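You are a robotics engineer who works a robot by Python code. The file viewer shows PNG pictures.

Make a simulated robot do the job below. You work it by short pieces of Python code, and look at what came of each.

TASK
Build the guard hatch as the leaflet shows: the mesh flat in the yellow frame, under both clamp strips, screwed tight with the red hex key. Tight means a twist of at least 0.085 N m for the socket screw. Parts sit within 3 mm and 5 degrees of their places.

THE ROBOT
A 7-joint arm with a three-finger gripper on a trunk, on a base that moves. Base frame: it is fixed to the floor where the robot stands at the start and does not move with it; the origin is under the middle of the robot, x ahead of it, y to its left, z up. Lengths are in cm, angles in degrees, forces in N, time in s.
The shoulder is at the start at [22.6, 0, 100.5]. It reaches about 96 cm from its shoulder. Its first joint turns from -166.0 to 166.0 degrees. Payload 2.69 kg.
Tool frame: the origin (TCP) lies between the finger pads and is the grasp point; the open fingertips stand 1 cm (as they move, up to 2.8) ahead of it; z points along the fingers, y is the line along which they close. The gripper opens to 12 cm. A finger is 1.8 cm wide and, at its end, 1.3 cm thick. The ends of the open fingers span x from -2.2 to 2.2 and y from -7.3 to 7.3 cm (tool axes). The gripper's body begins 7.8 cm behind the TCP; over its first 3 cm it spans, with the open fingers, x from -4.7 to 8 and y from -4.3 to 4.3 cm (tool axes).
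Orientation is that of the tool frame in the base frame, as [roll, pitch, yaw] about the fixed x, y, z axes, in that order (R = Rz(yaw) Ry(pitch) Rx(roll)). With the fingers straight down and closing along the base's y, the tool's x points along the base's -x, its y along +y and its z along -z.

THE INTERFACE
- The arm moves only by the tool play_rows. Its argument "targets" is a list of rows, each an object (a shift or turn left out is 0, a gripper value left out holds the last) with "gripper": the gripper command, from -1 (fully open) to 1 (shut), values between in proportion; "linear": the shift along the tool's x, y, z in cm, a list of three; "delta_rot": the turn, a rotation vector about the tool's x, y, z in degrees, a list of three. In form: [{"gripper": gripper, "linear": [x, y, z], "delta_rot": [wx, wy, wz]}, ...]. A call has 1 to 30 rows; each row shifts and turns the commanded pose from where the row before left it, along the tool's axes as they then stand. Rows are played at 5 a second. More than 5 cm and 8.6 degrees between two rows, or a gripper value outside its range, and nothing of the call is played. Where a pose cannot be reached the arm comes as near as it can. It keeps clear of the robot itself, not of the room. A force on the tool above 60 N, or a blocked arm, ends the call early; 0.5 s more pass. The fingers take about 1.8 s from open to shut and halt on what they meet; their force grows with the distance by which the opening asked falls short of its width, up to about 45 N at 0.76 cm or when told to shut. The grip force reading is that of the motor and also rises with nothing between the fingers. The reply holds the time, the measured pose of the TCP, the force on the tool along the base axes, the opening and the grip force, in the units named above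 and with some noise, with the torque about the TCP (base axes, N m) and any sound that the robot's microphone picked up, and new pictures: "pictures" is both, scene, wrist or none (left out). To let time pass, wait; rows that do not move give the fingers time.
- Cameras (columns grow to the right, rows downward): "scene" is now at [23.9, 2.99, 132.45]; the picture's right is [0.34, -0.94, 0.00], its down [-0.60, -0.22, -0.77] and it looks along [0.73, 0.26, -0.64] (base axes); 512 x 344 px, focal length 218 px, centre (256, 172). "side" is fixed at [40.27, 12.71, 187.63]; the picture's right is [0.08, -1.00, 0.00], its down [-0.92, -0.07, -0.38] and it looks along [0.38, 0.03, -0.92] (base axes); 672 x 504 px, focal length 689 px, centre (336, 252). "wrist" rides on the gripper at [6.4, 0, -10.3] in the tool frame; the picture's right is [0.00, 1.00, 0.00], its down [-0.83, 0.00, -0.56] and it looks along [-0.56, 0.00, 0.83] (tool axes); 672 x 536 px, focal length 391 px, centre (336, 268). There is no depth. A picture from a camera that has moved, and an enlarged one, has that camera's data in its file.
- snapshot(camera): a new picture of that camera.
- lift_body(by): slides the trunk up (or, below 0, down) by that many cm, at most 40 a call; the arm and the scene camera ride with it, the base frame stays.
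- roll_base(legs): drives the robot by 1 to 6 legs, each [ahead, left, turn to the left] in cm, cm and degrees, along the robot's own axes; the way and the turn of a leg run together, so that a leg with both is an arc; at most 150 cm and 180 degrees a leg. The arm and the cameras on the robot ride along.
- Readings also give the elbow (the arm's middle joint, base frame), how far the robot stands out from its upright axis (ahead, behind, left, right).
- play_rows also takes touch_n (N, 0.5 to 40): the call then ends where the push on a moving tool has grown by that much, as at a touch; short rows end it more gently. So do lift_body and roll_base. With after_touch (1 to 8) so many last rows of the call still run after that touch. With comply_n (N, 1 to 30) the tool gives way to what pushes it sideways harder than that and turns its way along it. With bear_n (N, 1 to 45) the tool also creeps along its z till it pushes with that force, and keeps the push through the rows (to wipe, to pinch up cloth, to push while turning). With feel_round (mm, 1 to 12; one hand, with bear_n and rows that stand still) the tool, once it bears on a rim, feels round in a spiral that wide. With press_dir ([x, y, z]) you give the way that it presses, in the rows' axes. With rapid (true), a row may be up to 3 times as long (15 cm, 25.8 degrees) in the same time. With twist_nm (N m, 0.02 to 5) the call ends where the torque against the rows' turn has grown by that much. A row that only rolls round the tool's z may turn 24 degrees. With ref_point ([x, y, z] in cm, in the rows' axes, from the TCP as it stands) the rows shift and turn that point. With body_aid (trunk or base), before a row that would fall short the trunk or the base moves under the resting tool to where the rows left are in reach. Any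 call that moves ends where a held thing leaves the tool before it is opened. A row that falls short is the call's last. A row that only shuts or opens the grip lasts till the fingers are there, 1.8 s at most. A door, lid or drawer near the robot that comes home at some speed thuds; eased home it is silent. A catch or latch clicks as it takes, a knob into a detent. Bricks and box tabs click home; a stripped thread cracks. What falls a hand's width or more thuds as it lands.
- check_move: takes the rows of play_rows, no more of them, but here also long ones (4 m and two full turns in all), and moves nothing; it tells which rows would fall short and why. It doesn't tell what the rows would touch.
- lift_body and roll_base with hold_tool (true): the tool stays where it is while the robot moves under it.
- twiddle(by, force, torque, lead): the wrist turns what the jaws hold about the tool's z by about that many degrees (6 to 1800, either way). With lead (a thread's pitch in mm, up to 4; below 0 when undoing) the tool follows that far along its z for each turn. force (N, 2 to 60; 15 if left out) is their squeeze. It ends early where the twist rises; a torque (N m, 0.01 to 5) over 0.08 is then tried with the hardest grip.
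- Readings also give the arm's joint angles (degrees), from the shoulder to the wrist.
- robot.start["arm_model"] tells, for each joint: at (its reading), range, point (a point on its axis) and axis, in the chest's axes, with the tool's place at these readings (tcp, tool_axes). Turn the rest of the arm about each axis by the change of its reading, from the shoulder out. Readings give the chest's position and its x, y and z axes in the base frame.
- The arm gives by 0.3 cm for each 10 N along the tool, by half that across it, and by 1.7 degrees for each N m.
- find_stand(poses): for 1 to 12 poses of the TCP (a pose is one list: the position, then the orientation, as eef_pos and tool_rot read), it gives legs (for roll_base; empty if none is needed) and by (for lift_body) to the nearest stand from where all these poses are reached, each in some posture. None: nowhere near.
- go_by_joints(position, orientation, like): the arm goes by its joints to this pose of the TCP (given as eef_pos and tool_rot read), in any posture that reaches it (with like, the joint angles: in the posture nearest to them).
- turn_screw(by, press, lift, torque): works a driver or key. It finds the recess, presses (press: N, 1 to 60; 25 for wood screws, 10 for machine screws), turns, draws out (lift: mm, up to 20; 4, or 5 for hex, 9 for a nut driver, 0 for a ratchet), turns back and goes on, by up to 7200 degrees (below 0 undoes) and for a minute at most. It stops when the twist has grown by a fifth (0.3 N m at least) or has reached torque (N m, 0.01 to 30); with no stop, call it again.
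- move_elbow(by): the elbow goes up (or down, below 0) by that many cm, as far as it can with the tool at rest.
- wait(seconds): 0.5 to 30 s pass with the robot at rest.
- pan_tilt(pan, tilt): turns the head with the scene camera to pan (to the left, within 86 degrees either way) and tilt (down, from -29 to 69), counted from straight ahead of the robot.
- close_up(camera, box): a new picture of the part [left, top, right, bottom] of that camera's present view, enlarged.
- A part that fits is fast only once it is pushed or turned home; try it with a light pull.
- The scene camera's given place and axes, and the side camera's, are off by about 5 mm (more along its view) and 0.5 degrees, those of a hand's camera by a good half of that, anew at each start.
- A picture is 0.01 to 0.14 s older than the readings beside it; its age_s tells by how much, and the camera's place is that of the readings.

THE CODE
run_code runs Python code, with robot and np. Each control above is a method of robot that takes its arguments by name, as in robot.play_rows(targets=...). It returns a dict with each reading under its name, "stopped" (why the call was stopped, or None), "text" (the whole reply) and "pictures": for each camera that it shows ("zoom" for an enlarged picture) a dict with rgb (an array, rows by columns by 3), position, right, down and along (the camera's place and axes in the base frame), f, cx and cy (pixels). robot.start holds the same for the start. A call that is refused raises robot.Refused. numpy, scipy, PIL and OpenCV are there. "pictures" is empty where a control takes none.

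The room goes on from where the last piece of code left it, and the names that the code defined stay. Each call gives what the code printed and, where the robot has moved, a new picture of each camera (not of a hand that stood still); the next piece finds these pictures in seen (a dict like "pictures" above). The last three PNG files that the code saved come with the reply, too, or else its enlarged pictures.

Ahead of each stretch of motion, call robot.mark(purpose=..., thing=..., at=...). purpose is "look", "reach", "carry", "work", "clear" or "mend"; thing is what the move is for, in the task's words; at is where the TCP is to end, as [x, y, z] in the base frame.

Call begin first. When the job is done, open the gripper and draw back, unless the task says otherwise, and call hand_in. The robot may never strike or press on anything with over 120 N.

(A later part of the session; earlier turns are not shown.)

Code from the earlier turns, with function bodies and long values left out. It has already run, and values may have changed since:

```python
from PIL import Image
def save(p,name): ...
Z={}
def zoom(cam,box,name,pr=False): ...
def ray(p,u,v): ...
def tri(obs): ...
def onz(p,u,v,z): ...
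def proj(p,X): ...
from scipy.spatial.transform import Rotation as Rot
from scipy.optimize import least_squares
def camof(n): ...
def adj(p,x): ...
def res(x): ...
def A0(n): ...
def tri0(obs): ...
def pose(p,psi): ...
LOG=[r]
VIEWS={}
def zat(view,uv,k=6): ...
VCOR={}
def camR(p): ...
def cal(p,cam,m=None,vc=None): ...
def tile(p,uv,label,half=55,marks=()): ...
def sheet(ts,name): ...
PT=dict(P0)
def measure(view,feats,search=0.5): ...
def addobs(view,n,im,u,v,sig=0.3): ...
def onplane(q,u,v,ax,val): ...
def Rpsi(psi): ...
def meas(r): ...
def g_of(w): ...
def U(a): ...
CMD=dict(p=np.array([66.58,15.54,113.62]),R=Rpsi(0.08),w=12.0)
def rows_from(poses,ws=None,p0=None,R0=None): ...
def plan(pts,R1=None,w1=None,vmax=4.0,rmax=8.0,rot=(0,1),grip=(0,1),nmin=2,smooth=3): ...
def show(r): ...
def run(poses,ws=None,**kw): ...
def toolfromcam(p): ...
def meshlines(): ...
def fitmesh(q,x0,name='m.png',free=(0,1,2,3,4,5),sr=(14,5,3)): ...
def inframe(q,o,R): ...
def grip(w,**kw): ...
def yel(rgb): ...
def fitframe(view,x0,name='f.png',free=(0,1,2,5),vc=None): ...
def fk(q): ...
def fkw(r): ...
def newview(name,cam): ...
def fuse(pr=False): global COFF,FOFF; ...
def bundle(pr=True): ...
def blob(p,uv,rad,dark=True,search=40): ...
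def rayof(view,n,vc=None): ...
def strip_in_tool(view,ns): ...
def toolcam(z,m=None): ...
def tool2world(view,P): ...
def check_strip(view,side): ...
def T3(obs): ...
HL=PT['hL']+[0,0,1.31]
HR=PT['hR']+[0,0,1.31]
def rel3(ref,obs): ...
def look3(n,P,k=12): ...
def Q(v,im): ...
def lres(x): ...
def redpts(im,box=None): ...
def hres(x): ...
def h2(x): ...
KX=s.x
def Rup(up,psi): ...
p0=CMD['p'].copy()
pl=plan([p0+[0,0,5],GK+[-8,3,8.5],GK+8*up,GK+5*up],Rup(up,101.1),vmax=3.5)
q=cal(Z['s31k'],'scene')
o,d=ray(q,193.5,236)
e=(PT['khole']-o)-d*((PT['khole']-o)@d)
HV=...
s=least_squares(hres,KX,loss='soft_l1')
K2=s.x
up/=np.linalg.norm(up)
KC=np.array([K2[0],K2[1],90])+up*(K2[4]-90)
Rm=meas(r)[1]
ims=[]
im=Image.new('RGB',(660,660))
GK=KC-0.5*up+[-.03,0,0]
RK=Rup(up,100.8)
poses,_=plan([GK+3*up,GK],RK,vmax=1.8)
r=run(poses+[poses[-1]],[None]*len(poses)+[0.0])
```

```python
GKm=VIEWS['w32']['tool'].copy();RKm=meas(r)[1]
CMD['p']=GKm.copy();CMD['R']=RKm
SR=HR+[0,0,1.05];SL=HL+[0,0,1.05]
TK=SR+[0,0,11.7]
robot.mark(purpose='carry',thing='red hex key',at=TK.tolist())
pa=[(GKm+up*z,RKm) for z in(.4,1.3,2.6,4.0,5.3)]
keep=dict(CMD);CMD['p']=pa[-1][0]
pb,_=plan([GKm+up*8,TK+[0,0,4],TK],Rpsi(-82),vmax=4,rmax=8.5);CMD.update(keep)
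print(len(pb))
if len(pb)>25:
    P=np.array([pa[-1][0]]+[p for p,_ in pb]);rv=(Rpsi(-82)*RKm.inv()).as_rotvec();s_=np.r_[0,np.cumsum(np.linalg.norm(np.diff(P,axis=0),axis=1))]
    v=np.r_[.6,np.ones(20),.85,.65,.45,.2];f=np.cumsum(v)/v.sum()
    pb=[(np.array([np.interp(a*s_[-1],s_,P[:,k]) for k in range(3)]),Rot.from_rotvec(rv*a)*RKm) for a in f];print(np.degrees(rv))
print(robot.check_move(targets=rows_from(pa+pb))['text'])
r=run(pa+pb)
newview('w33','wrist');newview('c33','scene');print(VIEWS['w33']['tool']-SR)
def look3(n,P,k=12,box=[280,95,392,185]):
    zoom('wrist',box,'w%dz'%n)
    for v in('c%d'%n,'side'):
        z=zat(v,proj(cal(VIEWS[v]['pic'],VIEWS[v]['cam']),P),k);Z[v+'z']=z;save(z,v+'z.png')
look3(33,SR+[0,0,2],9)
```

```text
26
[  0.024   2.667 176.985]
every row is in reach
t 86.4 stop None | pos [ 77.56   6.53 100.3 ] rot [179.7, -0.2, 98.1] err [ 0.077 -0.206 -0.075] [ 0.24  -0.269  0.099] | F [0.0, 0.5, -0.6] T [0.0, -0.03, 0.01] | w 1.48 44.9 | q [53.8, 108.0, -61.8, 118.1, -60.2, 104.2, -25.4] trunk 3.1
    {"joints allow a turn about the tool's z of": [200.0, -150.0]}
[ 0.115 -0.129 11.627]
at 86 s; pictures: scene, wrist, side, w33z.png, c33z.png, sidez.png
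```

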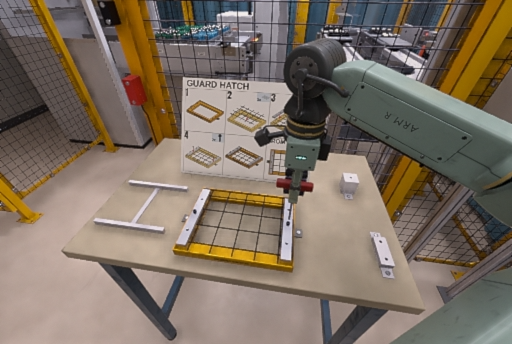

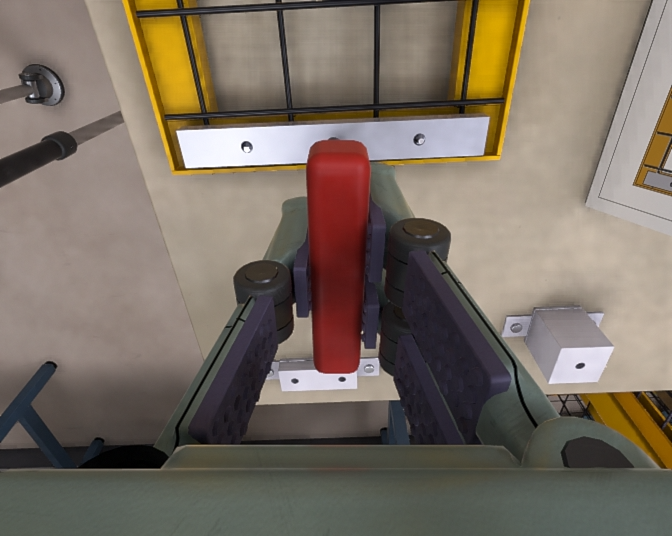

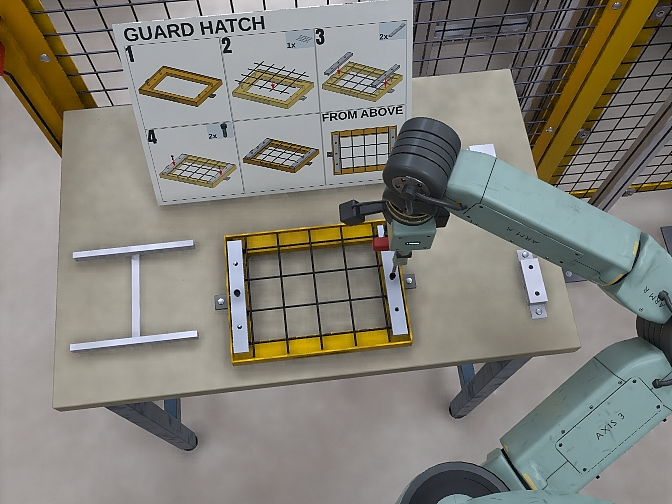

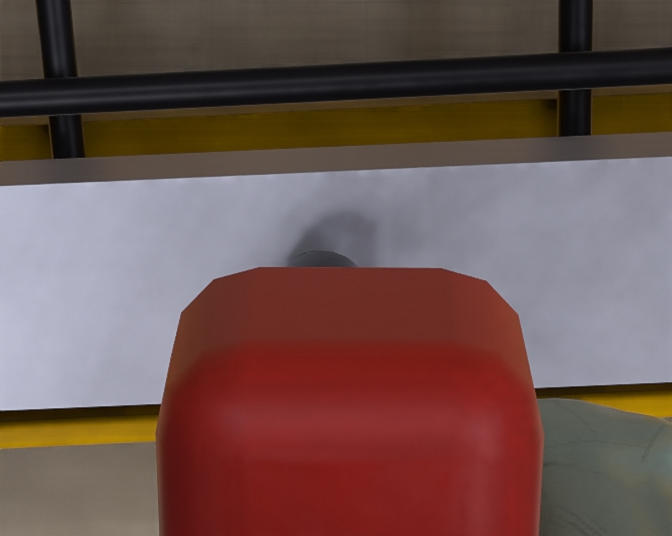

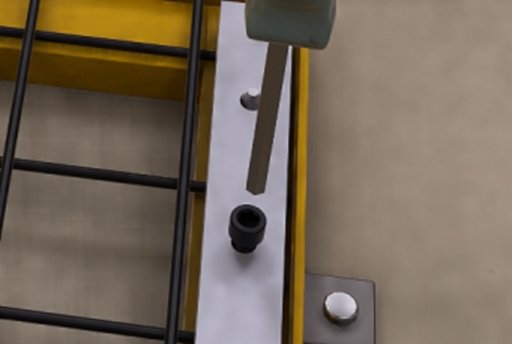

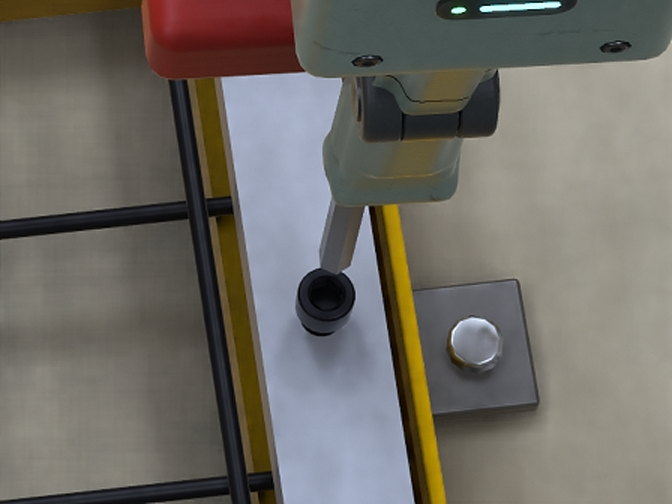

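```python
d,e=rel3(SR,[('c33','c33z',(248,219),(256,187)),('side','sidez',(326.5,293),(335,259))]);print('tip-head',d,e)
Rm=meas(r)[1];tool=VIEWS['w33']['tool'];print('tool axis at tip',tool+Rm.apply([0,0,10.5])-SR)
def pinned(v,im,ref,a):
    q=cal(Z[im],VIEWS[v]['cam'],vc=VIEWS[v].get('mu'));o,d=ray(q,a[0]+.5,a[1]+.5);q['position']=q['position']+(ref-o)-d*((ref-o)@d);return q
for v,im,a,bs in(('c33','c33z',(248,219),[(256,187),(278,45)]),('side','sidez',(326.5,293),[(335,259),(348,206)])):
    q=inframe(pinned(v,im,SR,a),tool,Rm);print(v,[onplane(q,*b,1,0) for b in bs])
print('screw in tool (wrist)',onplane(toolcam(Z['w33z']),323,300,2,12.2))
RPh=redpts('w32z');qt=toolcam(Z['w32z'])
def hfit(x,RPh,qt):
    R=Rot.from_euler('yz',x[3:5],degrees=True);rr=.3;C=np.array([x[:3]+R.apply([i*(3.787-rr),j*(.766-rr),k*(.834-rr)]) for i in(-1,1) for j in(-1,1) for k in(-1,1)]);uv=proj(qt,C);rad=rr*qt['f']/((C-qt['position'])@qt['along'])
    return np.r_[[(uv@U(a)[:2]+rad).max()-(RPh@U(a)[:2]).max()-.3 for a in range(0,360,10)],x[3]/.5]
print('handle in tool',least_squares(hfit,[0,0,-.6,0,0],args=(RPh,qt)).x,RKm.inv().apply(KC-GKm),np.degrees(RKm.inv().apply(-up)[:2]))
```

```text
tip-head [ 0.176 -0.047  1.177] [0.006 0.006]
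tool axis at tip [ 0.164 -0.085  1.127]
c33 [array([ 0.03 ,  0.   , 10.426]), array([0.089, 0.   , 4.818])]
side [array([ 0.047,  0.   , 10.408]), array([0.045, 0.   , 7.923])]
screw in tool (wrist) [ 0.156 -0.16  12.2  ]
handle in tool [ 0.121 -0.023 -0.734  0.101  0.045] [ 0.182 -0.017 -0.701] [-0.252 -0.242]
at 86 s; pictures: none, as the robot has not moved
```

```python
TIP=np.array([.04,-.01,10.42])
CMD['p']=tool.copy();CMD['R']=Rm
R1=Rpsi(-82);tipnow=tool+Rm.apply(TIP)
TK=tipnow+[-.16,.05,-.6]-R1.apply(TIP)
robot.mark(purpose='work',thing='socket screw',at=(TK+[0,0,-1.4]).tolist())
r=run(*plan([TK],R1,vmax=.4))
newview('w34','wrist');newview('c34','scene');print(VIEWS['w34']['tool']+meas(r)[1].apply(TIP)-SR)
look3(34,SR+[0,0,2],9);save(Z['c34z'],'pre.png')
off=VIEWS['w34']['tool']+meas(r)[1].apply(TIP)-SR
if np.hypot(*off[:2])<.2:
    r=robot.turn_screw(by=2520,press=10,lift=5,torque=0.15);LOG.append(r);print(r['text'])
    newview('w35','wrist');newview('c35','scene');print(VIEWS['w35']['tool']+meas(r)[1].apply(TIP)-SR);look3(35,SR+[0,0,1],9)
```

```text
t 87.2 stop None | pos [77.55  6.64 99.73] rot [-179.8, -0.1, 98.1] err [ 0.063 -0.061  0.028] [0.071 0.212 0.1  ] | F [-0.2, -0.1, -0.3] T [0.02, 0.0, 0.01] | w 1.48 44.7 | q [53.6, 107.7, -62.5, 118.5, -60.3, 104.0, -25.0] trunk 3.1
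    {"joints allow a turn about the tool's z of": [200.0, -150.0]}
[-0.018 -0.033  0.628]
time_s: 151.9
eef_pos: [77.57, 6.68, 99.58]
tool_rot: [-179.6, 0.5, -59.9]
ft_force: [-0.1, -0.3, -0.8]
wrist_torque: [0.01, 0.05, 0.03]
gripper_width: 1.48
gripper_force: 44.6
joint angles: [62.3, 124.4, -69.9, 118.9, -50.6, 88.0, 122.2]
elbow: [58.39, -24.11, 121.68]
trunk travel left (down, up): [-58.1, 3.2]
robot x, y, heading: [19.33, -0.16, 0.0]
stands out: [63.6, 30.6, 30.6, 31.4]
chest position: [32.03, -0.01, 100.41]
chest axes: [[1.0, -0.0013, -0.0001], [0.0013, 1.0, 0.0], [0.0001, 0.0, 1.0]]
head pan, tilt: [19.8, 39.5]
turned: 817.0
[0.136 0.042 0.471]
at 152 s; pictures: scene, wrist, side, w35z.png, c35z.png, sidez.png
```

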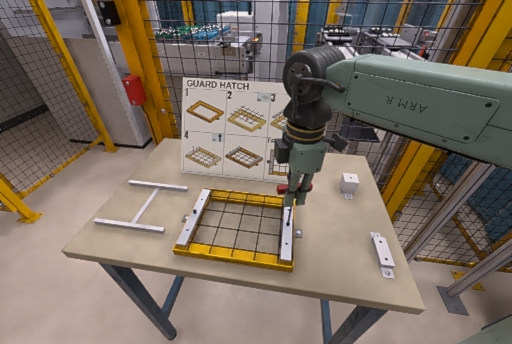

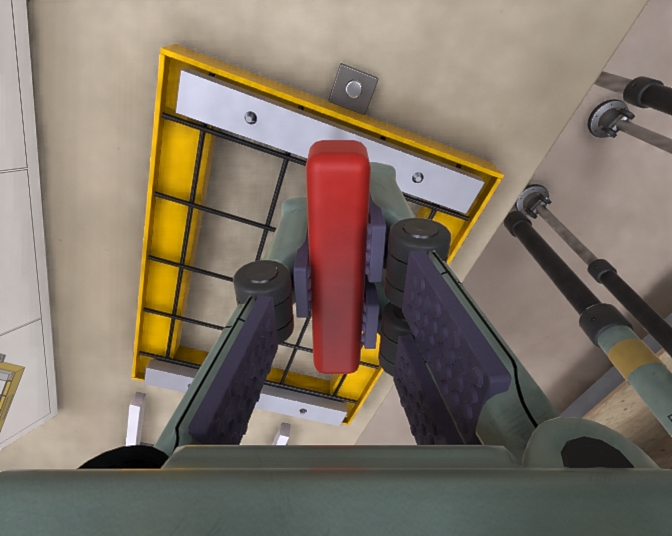

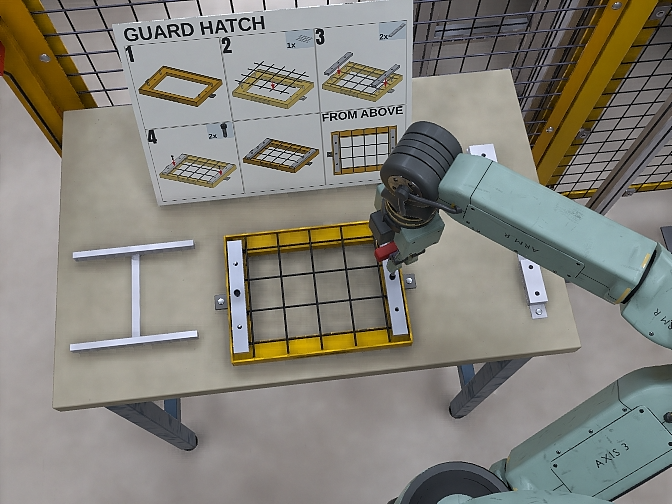

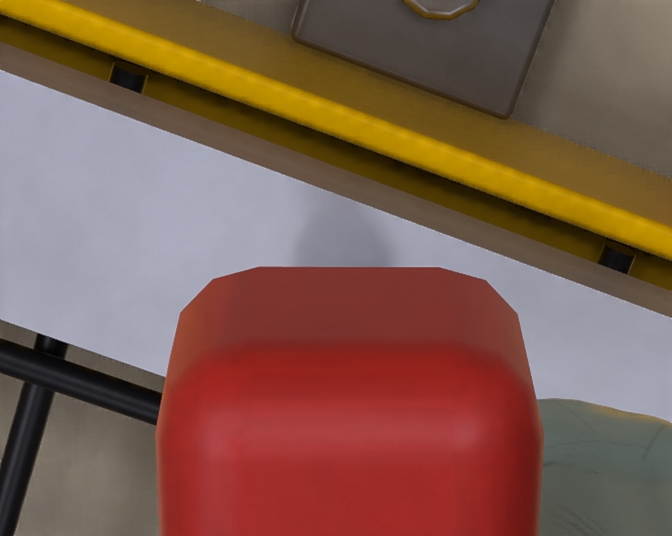

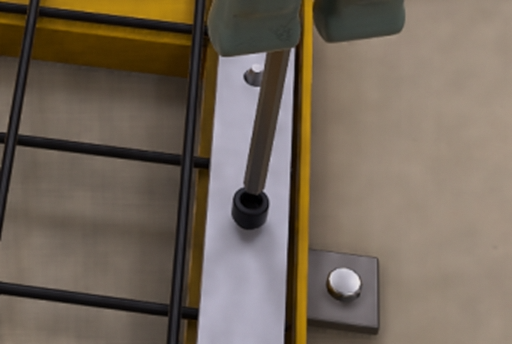

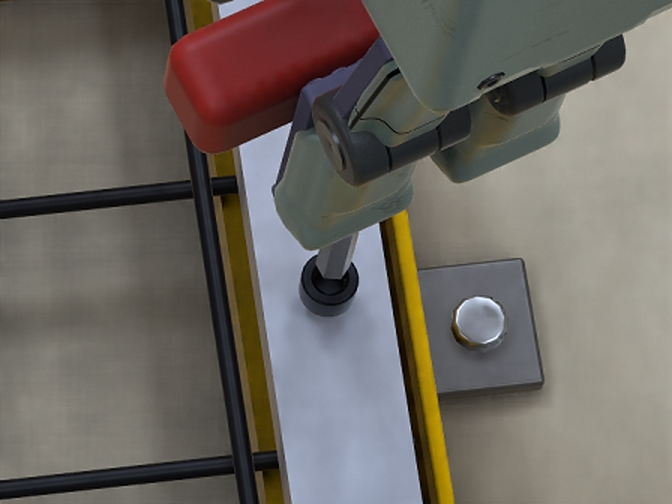

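```python
def headheight(uv,H,im='sidez'):
    q=cal(Z[im],'side',vc=VCOR['side']);s=least_squares(lambda h:proj(q,H+[0,0,h[0]])-np.array(uv)-.5,[1]);return s.x[0],s.fun
h,e=headheight((330,279.5),HR);print('head top over strip',h,e)
S=HR+[0,0,h]
d,e=rel3(S,[('c35','c35z',(251,203),(254,187)),('side','sidez',(330,279.5),(332.5,264))]);print('tip-head',d,e)
print(VIEWS['w35']['tool']+meas(r)[1].apply(TIP)-S, np.degrees(meas(r)[1].apply([0,0,1])[:2]),np.degrees(fkw(r)[1].apply([0,0,1])[:2]))
```

```text
head top over strip 0.7057155889705006 [-0.931 -0.212]
tip-head [0.045 0.003 0.637] [0.008 0.008]
[0.136 0.042 0.815] [0.095 0.633] [0.074 0.615]
at 152 s; pictures: none, as the robot has not moved
```

```python
def upright(view,shift):
    Rm=meas(VIEWS[view]['r'])[1];tool=VIEWS[view]['tool'];CMD['p']=tool.copy();CMD['R']=Rm
    R1=Rot.from_rotvec(np.cross(Rm.apply([0,0,1]),[0,0,-1.]))*Rm
    return run([(tool+Rm.apply(TIP)+shift-R1.apply(TIP),R1)])
r=upright('w35',[-.07,-.01,-.2])
r=robot.turn_screw(by=1800,press=10,lift=5,torque=0.15);LOG.append(r);print(r['text'])
newview('w36','wrist');newview('c36','scene');print(VIEWS['w36']['tool']+meas(r)[1].apply(TIP)-HR);look3(36,SR+[0,0,1],9)
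```

```text
t 152.6 stop None | pos [77.55  6.69 99.3 ] rot [179.7, 0.2, -60.0] err [ 0.03  -0.107 -0.066] [ 0.023  0.36  -0.098] | F [-0.3, -0.1, -0.6] T [-0.02, -0.02, -0.03] | w 1.48 45.0 | q [60.6, 122.6, -69.7, 118.7, -52.0, 90.2, 123.8] trunk 3.2
    {"joints allow a turn about the tool's z of": [40.0, -310.0]}
time_s: 206.7
eef_pos: [77.51, 6.77, 98.41]
tool_rot: [-179.6, 0.3, -26.8]
ft_force: [0.0, -0.4, -0.2]
wrist_torque: [-0.03, -0.02, -0.04]
gripper_width: 1.48
gripper_force: 44.8
joint angles: [62.1, 124.2, -71.0, 119.9, -51.3, 87.0, 89.4]
elbow: [58.39, -24.2, 121.71]
trunk travel left (down, up): [-58.0, 3.3]
robot x, y, heading: [19.33, -0.16, 0.0]
stands out: [66.4, 30.6, 30.6, 31.5]
chest position: [32.03, -0.01, 100.37]
chest axes: [[1.0, -0.0013, 0.0], [0.0013, 1.0, 0.0], [0.0, 0.0, 1.0]]
head pan, tilt: [19.8, 39.5]
turned: 629.0
stopped: the twist has grown
[0.022 0.112 0.396]
at 207 s; pictures: scene, wrist, side, w36z.png, c36z.png, sidez.png
```

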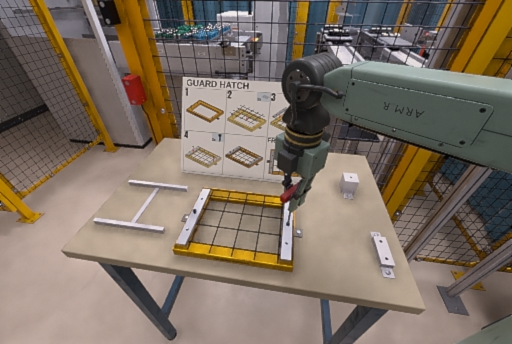

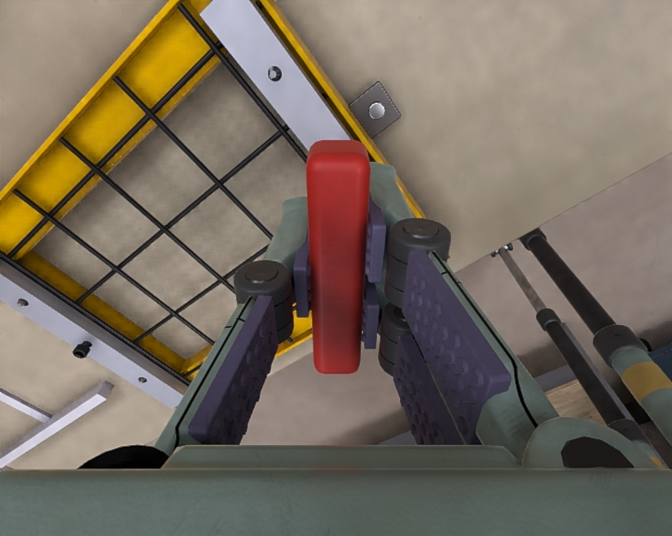

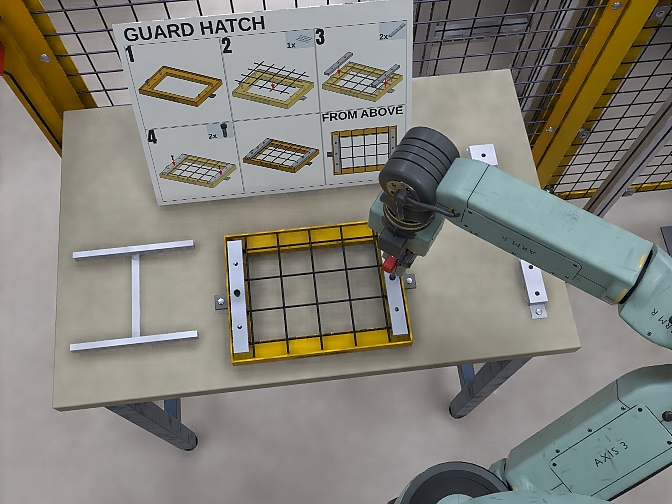

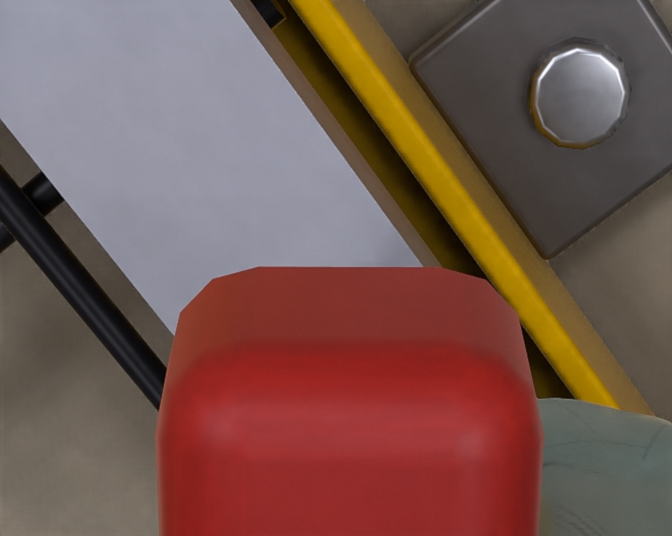

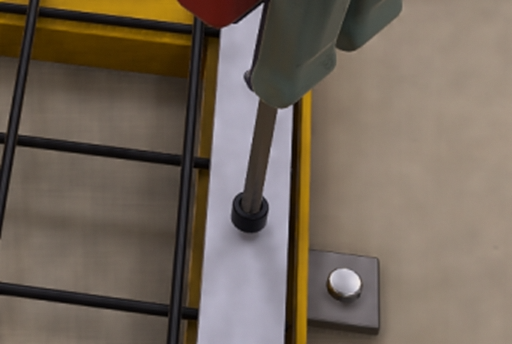

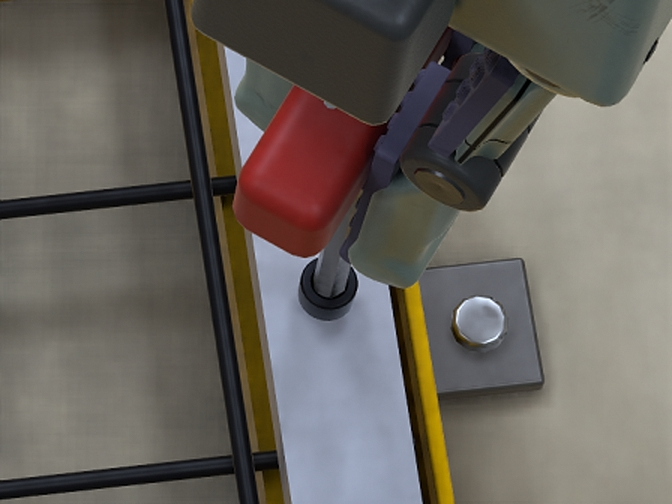

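```python
print(headheight((328.5,283),HR))
y0=r['tool_rot'][2]
r=robot.play_rows(targets=[dict(delta_rot=[0,0,1.5]) for _ in range(14)],twist_nm=0.13,bear_n=5);LOG.append(r);print(r['text']);print('turned',y0-r['tool_rot'][2])
newview('w37','wrist');newview('c37','scene');print(VIEWS['w37']['tool']+meas(r)[1].apply(TIP)-HR)
```

```text
(np.float64(0.527324793488819), array([-0.263, -0.06 ]))
time_s: 207.9
eef_pos: [77.49, 6.65, 98.44]
tool_rot: [-179.3, 0.5, -30.3]
ft_force: [0.8, -0.4, 0.0]
wrist_torque: [0.02, 0.01, -0.04]
gripper_width: 1.48
gripper_force: 44.7
joint angles: [62.5, 124.4, -71.1, 120.0, -51.0, 86.5, 92.4]
elbow: [58.18, -24.14, 121.75]
joints allow a turn about the tool's z of: [80.0, -280.0]
trunk travel left (down, up): [-58.0, 3.3]
robot x, y, heading: [19.33, -0.16, 0.0]
stands out: [66.3, 30.6, 30.6, 31.6]
chest position: [32.03, -0.02, 100.37]
chest axes: [[1.0, -0.0014, 0.0], [0.0014, 1.0, 0.0001], [0.0, -0.0001, 1.0]]
head pan, tilt: [19.8, 39.5]
stopped in row 4: the torque grew by the amount asked; the commanded pose is now the measured one
turned 3.5
[0.016 0.039 0.397]
at 208 s; pictures: scene, wrist, side
```

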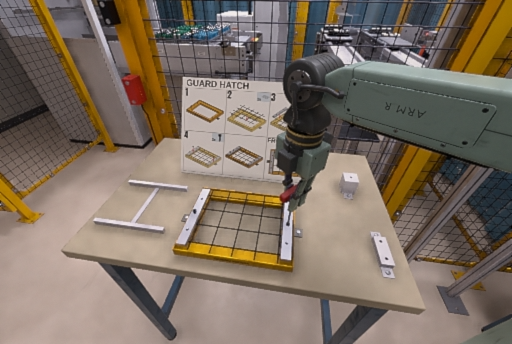

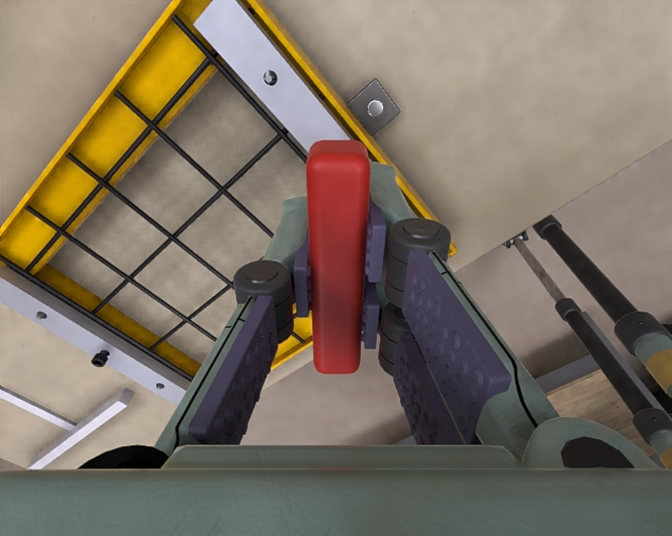

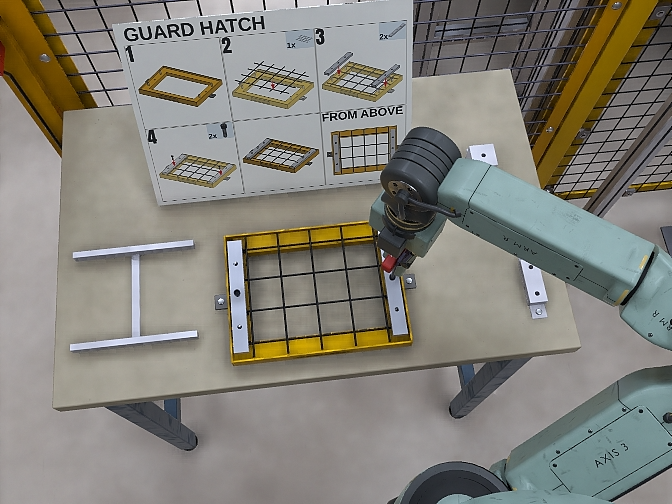

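```python
CMD['p']=VIEWS['w37']['tool'].copy();CMD['R']=meas(r)[1];p0=CMD['p'].copy()
R1=Rpsi(-82);TK=SL+[0,0,.7]-R1.apply(TIP)
robot.mark(purpose='carry',thing='red hex key',at=TK.tolist())
pa=[(p0+[0,0,z],CMD['R']) for z in(.3,.9)]
keep=dict(CMD);CMD['p']=pa[-1][0]
pb,_=plan([p0+[0,0,4],TK+[0,0,2.5],TK],R1,vmax=4,rmax=8.4);CMD.update(keep)
print(len(pb),robot.check_move(targets=rows_from(pa+pb))['text'])
r=run(pa+pb)
newview('w38','wrist');newview('c38','scene');print(VIEWS['w38']['tool']+meas(r)[1].apply(TIP)-SL);look3(38,SL+[0,0,1],12)
```

```text
19 every row is in reach
t 212.5 stop None | pos [73.01 30.07 99.69] rot [-179.8, 0.4, 98.1] err [ 0.03   0.006 -0.106] [-0.424  0.142  0.099] | F [-0.2, 0.0, -1.0] T [-0.03, -0.01, -0.01] | w 1.48 44.4 | q [12.6, 107.8, -68.2, 106.0, -66.0, 105.1, 1.8] trunk 3.3
    {"joints allow a turn about the tool's z of": [170.0, -170.0]}
[-0.066 -0.052  0.536]
at 213 s; pictures: scene, wrist, side, w38z.png, c38z.png, sidez.png
```

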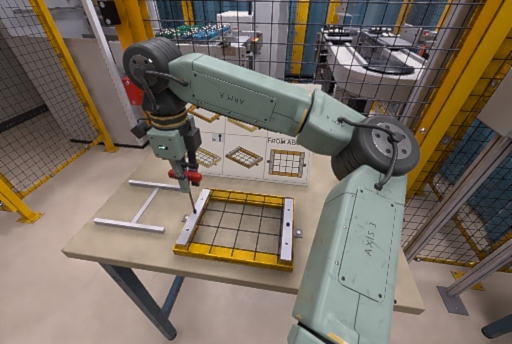

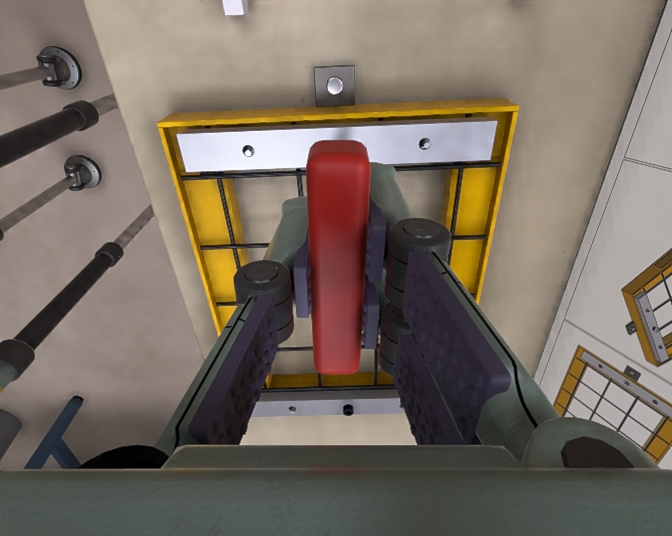

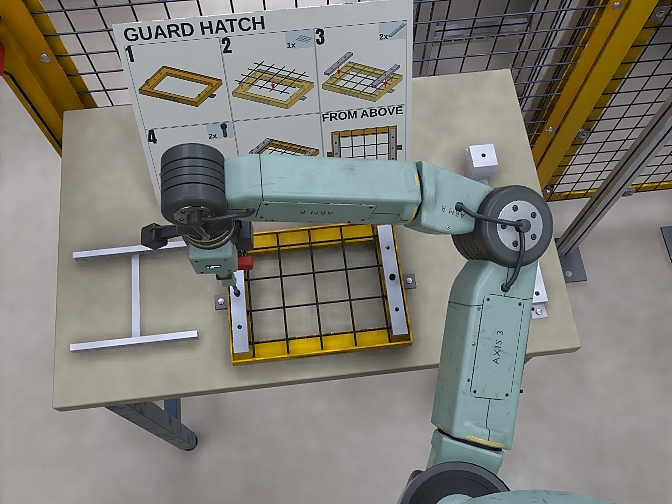

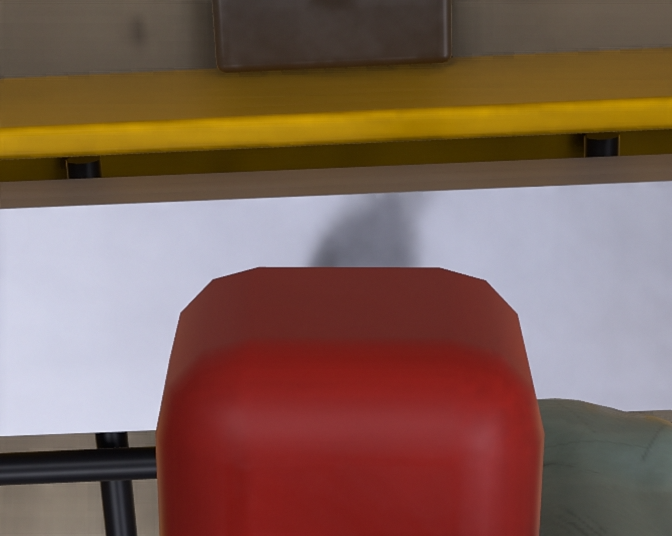

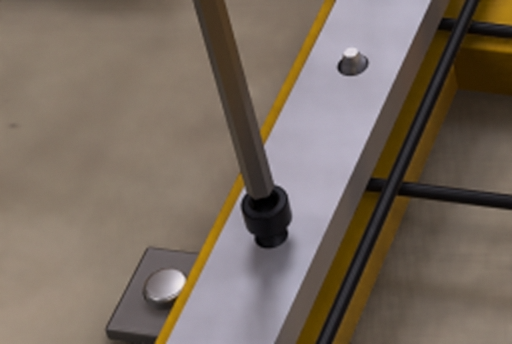

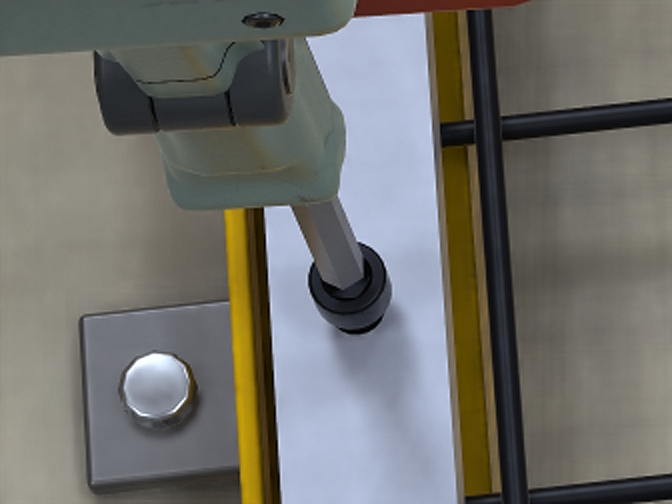

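```python
d,e=rel3(SL,[('c38','c38z',(265.5,204),(260,188)),('side','sidez',(347,278),(342.5,269))]);print('tip-head',d,e)
if np.hypot(*d[:2])<.2:
    robot.mark(purpose='work',thing='left socket screw',at=(TK+[0,0,-1.4]).tolist())
    r=robot.turn_screw(by=2520,press=10,lift=5,torque=0.15);LOG.append(r);print(r['text'])
    newview('w39','wrist');newview('c39','scene');print(VIEWS['w39']['tool']+meas(r)[1].apply(TIP)-HL,np.degrees(meas(r)[1].apply([0,0,1])[:2]));look3(39,SL+[0,0,1],12)
```

```text
tip-head [-0.091 -0.041  0.627] [0.005 0.005]
time_s: 270.4
eef_pos: [73.1, 30.2, 99.48]
tool_rot: [-179.9, 0.0, -43.2]
ft_force: [0.1, -0.4, -1.6]
wrist_torque: [0.0, -0.01, -0.01]
gripper_width: 1.48
gripper_force: 45.1
joint angles: [18.4, 124.7, -79.3, 106.5, -54.0, 89.0, 134.3]
elbow: [70.87, -5.91, 121.69]
trunk travel left (down, up): [-58.2, 3.1]
robot x, y, heading: [19.33, -0.16, 0.0]
stands out: [60.7, 30.6, 35.0, 30.6]
chest position: [32.02, -0.01, 100.58]
chest axes: [[1.0, -0.0014, 0.0], [0.0014, 1.0, 0.0], [0.0, 0.0, 1.0]]
head pan, tilt: [19.8, 39.5]
turned: 252.0
[0.075 0.044 1.493] [0.068 0.073]
at 270 s; pictures: scene, wrist, side, w39z.png, c39z.png, sidez.png
```

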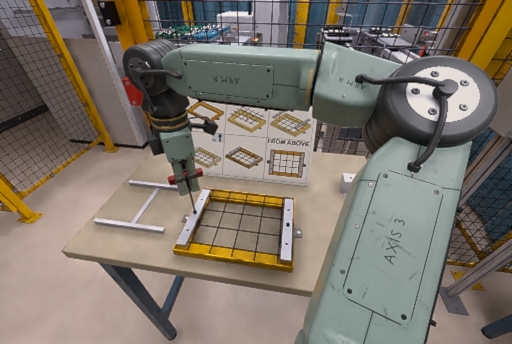

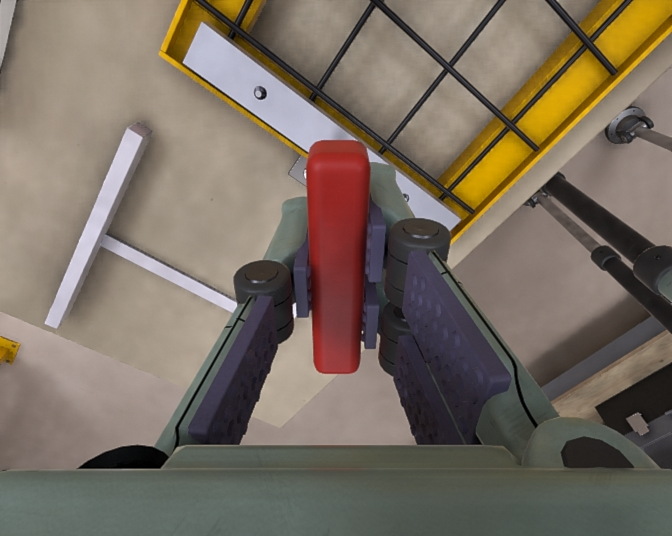

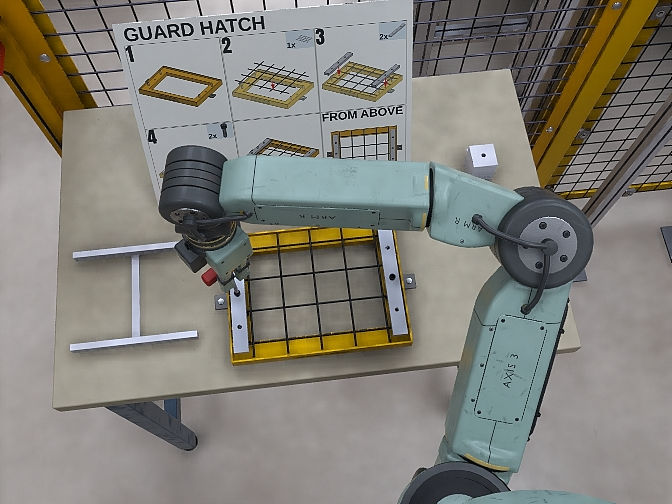

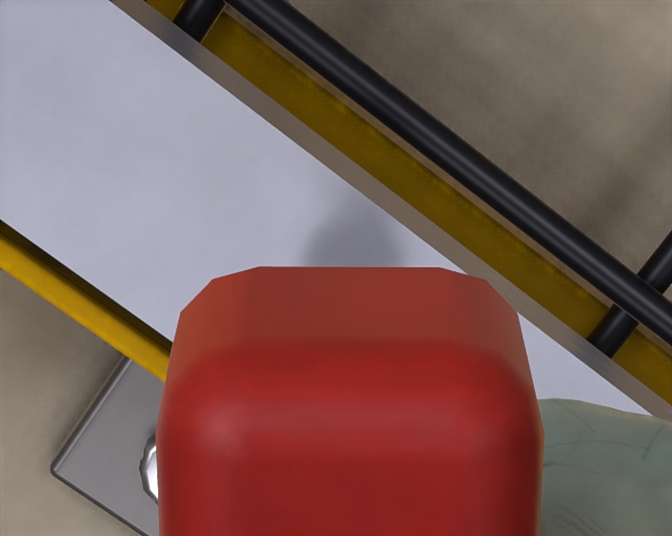

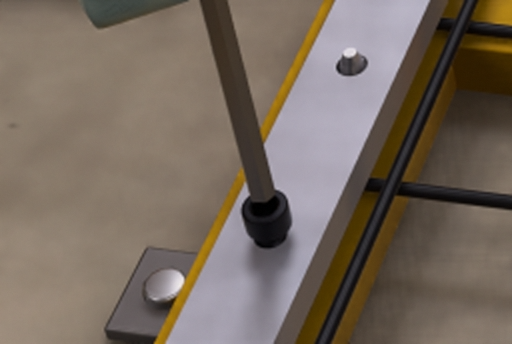

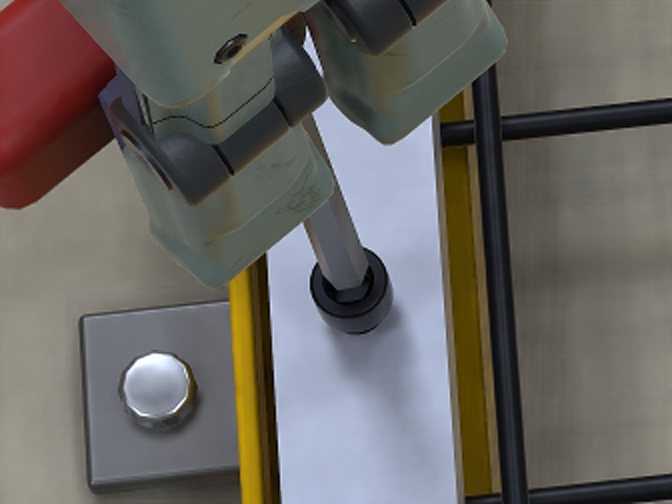

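```python
h,e=headheight((349.5,282),HL);print('head',h,e)
d,e=rel3(HL+[0,0,h],[('c39','c39z',(265.5,210),(261.5,192)),('side','sidez',(349.5,282),(346,270))]);print('tip-head',d,e)
if np.hypot(*d[:2])<.15:
    r=robot.turn_screw(by=2160,press=10,lift=5,torque=0.15);LOG.append(r);print(r['text'])
    newview('w40','wrist');newview('c40','scene');print(VIEWS['w40']['tool']+meas(r)[1].apply(TIP)-HL,np.degrees(meas(r)[1].apply([0,0,1])[:2]));look3(40,SL+[0,0,1],12)
```

```text
head 0.8588911548004531 [-1.239  0.491]
tip-head [-0.057 -0.056  0.66 ] [0.011 0.011]
time_s: 315.6
eef_pos: [73.05, 30.01, 99.24]
tool_rot: [-180.0, 0.0, -44.7]
ft_force: [0.0, -0.1, -0.6]
wrist_torque: [-0.02, 0.0, -0.01]
gripper_width: 1.48
gripper_force: 44.8
joint angles: [18.3, 124.7, -79.8, 106.7, -54.1, 88.6, 135.7]
elbow: [70.7, -6.42, 121.89]
trunk travel left (down, up): [-58.2, 3.1]
robot x, y, heading: [19.33, -0.16, 0.0]
stands out: [60.6, 30.6, 35.0, 30.6]
chest position: [32.02, -0.01, 100.63]
chest axes: [[1.0, -0.0014, -0.0001], [0.0014, 1.0, 0.0], [0.0001, 0.0, 1.0]]
head pan, tilt: [19.8, 39.5]
turned: 796.0
[ 0.072 -0.007  1.214] [0. 0.]
at 316 s; pictures: scene, wrist, side, w40z.png, c40z.png, sidez.png
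```

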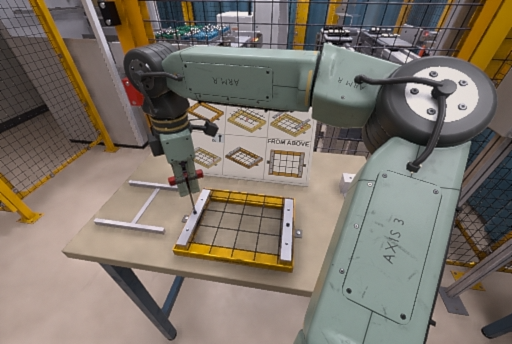

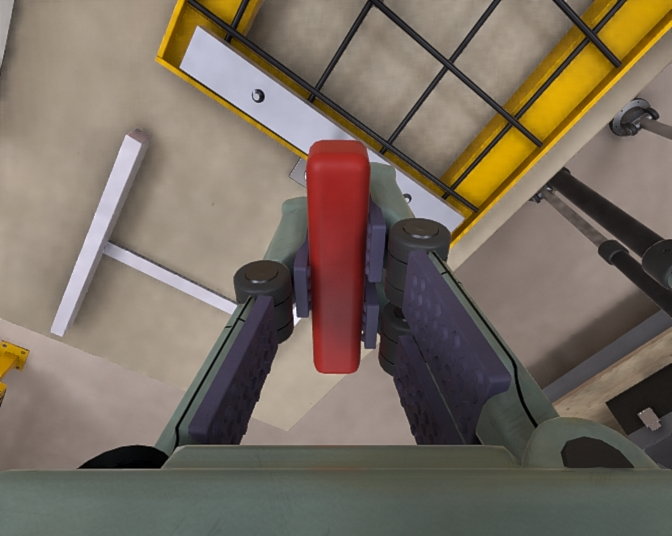

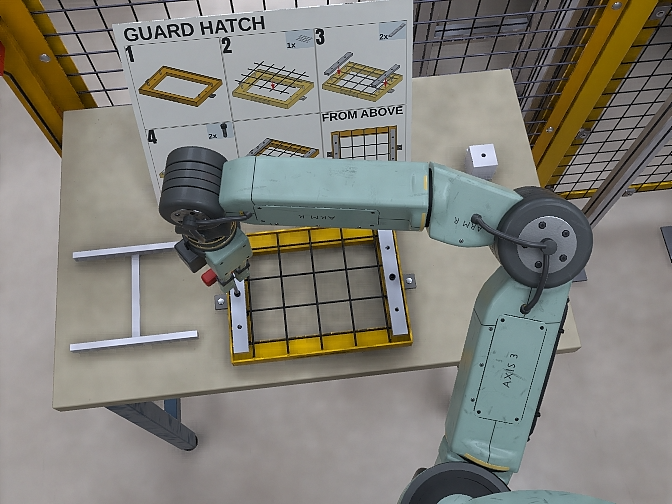

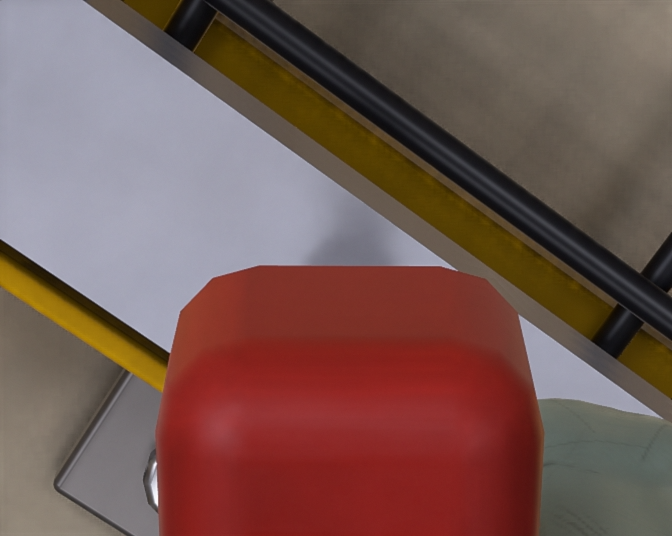

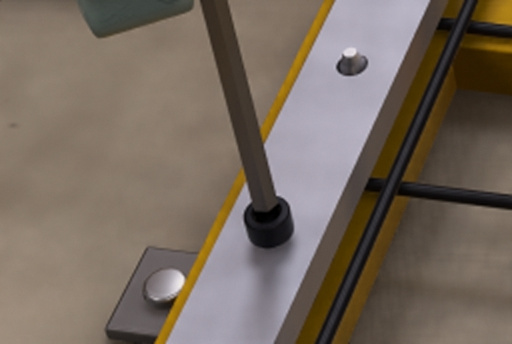

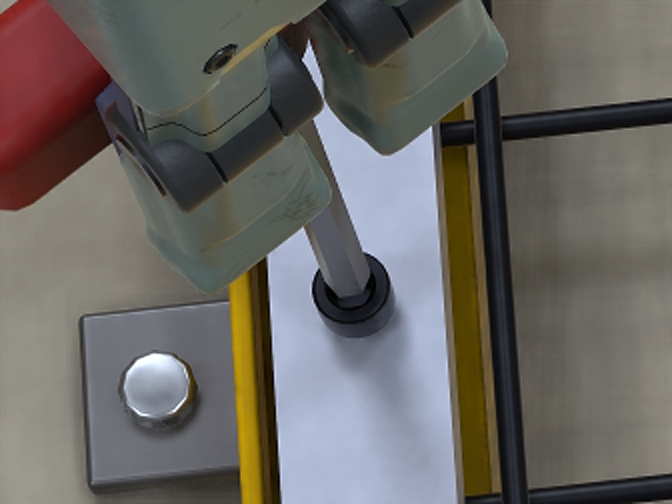

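```python
h,e=headheight((351,288),HL);print('head',h,e)
r=robot.turn_screw(by=1080,press=10,lift=5,torque=0.15);LOG.append(r);print(r['text'])
newview('w41','wrist');newview('c41','scene');print(VIEWS['w41']['tool']+meas(r)[1].apply(TIP)-HL,np.degrees(meas(r)[1].apply([0,0,1])[:2]));look3(41,SL+[0,0,1],12)
```

```text
head 0.6384582770282978 [-0.48  0.19]
time_s: 349.2
eef_pos: [72.97, 30.17, 98.55]
tool_rot: [-179.7, 0.0, -46.0]
ft_force: [0.0, 0.8, -0.7]
wrist_torque: [0.05, 0.0, 0.09]
gripper_width: 1.48
gripper_force: 44.9
joint angles: [18.6, 124.7, -80.5, 107.9, -54.5, 87.2, 137.3]
elbow: [70.81, -5.96, 121.48]
trunk travel left (down, up): [-58.3, 3.0]
robot x, y, heading: [19.33, -0.16, 0.0]
stands out: [60.4, 30.6, 34.9, 30.6]
chest position: [31.96, -0.08, 100.53]
chest axes: [[1.0, -0.0014, 0.0], [0.0014, 1.0, -0.0001], [0.0, 0.0001, 1.0]]
head pan, tilt: [19.8, 39.5]
turned: 537.0
stopped: the twist has grown
[0.01  0.004 0.401] [0.216 0.208]
at 349 s; pictures: scene, wrist, side, w41z.png, c41z.png, sidez.png
```

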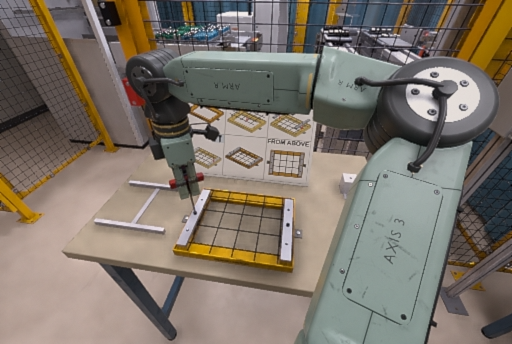

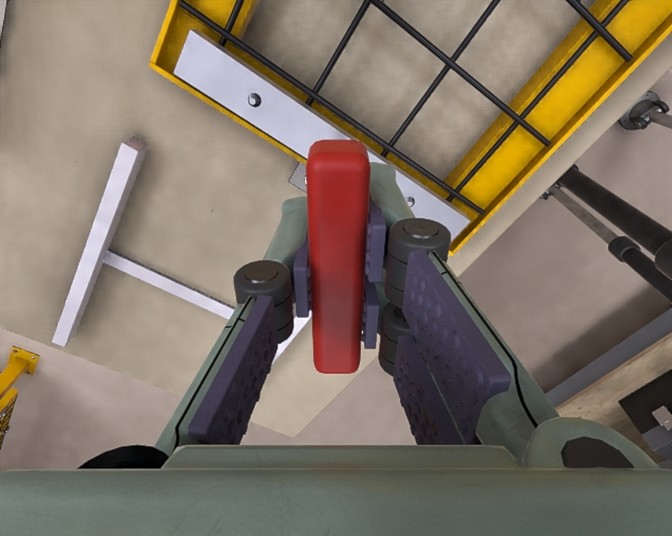

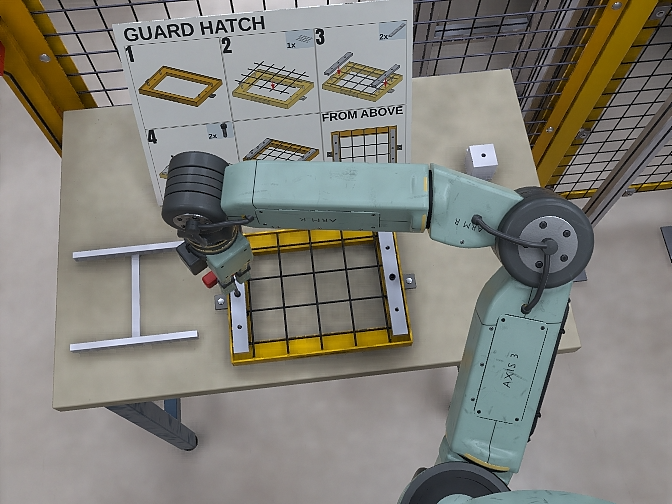

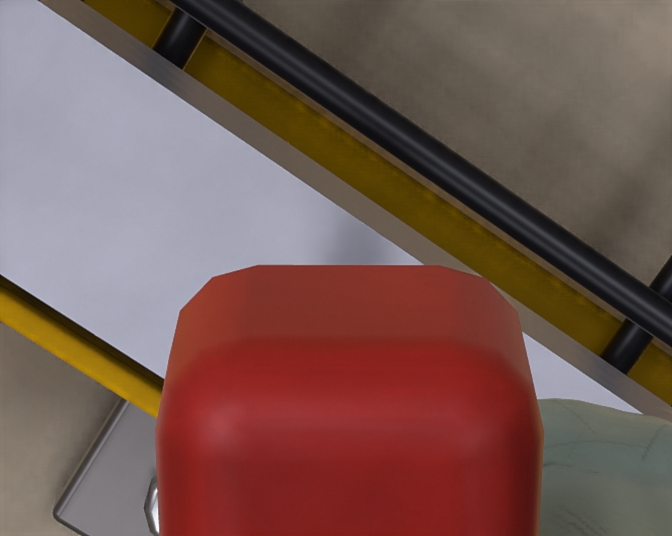

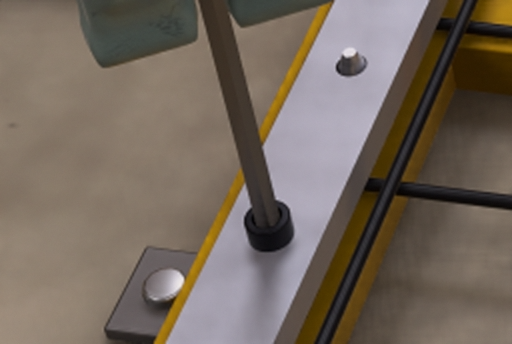

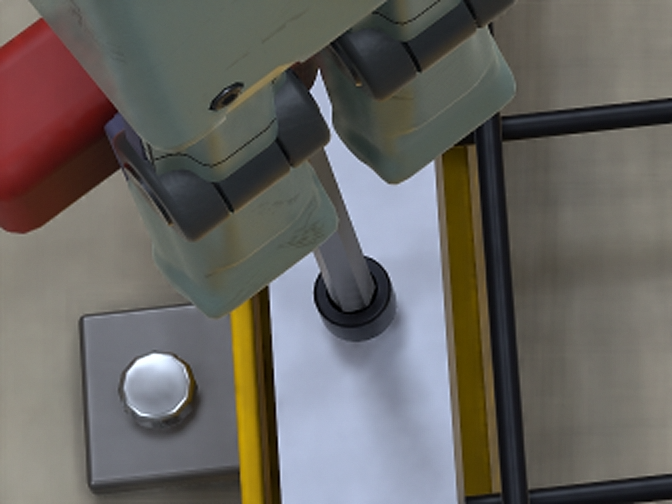

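```python
print(headheight((352.5,291.5),HL))
y0=r['tool_rot'][2]
r=robot.play_rows(targets=[dict(delta_rot=[0,0,1.0]) for _ in range(14)],twist_nm=0.08,bear_n=5);LOG.append(r);print(r['text']);print('turned',y0-r['tool_rot'][2])
newview('w42','wrist');print(VIEWS['w42']['tool']+meas(r)[1].apply(TIP)-HL)
zoom('wrist',[196,100,476,400],'w42z');print('handle in tool',least_squares(hfit,[0,0,-.6,0,0],args=(redpts('w42z'),toolcam(Z['w42z']))).x)
```

```text
(np.float64(0.5011589900566441), array([-0.578,  0.229]))
time_s: 351.2
eef_pos: [72.95, 30.21, 98.54]
tool_rot: [-179.7, -0.2, -49.2]
ft_force: [1.2, 0.8, -0.1]
wrist_torque: [-0.03, 0.03, 0.07]
gripper_width: 1.48
gripper_force: 45.1
joint angles: [18.4, 124.9, -80.7, 107.8, -54.5, 87.2, 140.6]
elbow: [70.99, -6.12, 121.7]
joints allow a turn about the tool's z of: [30.0, -320.0]
trunk travel left (down, up): [-58.3, 3.0]
robot x, y, heading: [19.33, -0.16, 0.0]
stands out: [60.2, 30.6, 34.9, 30.6]
chest position: [31.96, -0.09, 100.53]
chest axes: [[1.0, -0.0014, 0.0], [0.0014, 1.0, 0.0], [0.0, 0.0, 1.0]]
head pan, tilt: [19.8, 39.5]
stopped in row 4: the torque grew by the amount asked; the commanded pose is now the measured one
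turned 3.200000000000003
[0.017 0.036 0.386]
handle in tool [ 0.126 -0.011 -0.75   0.022 -0.12 ]
at 351 s; pictures: scene, wrist, side, w42z.png
```

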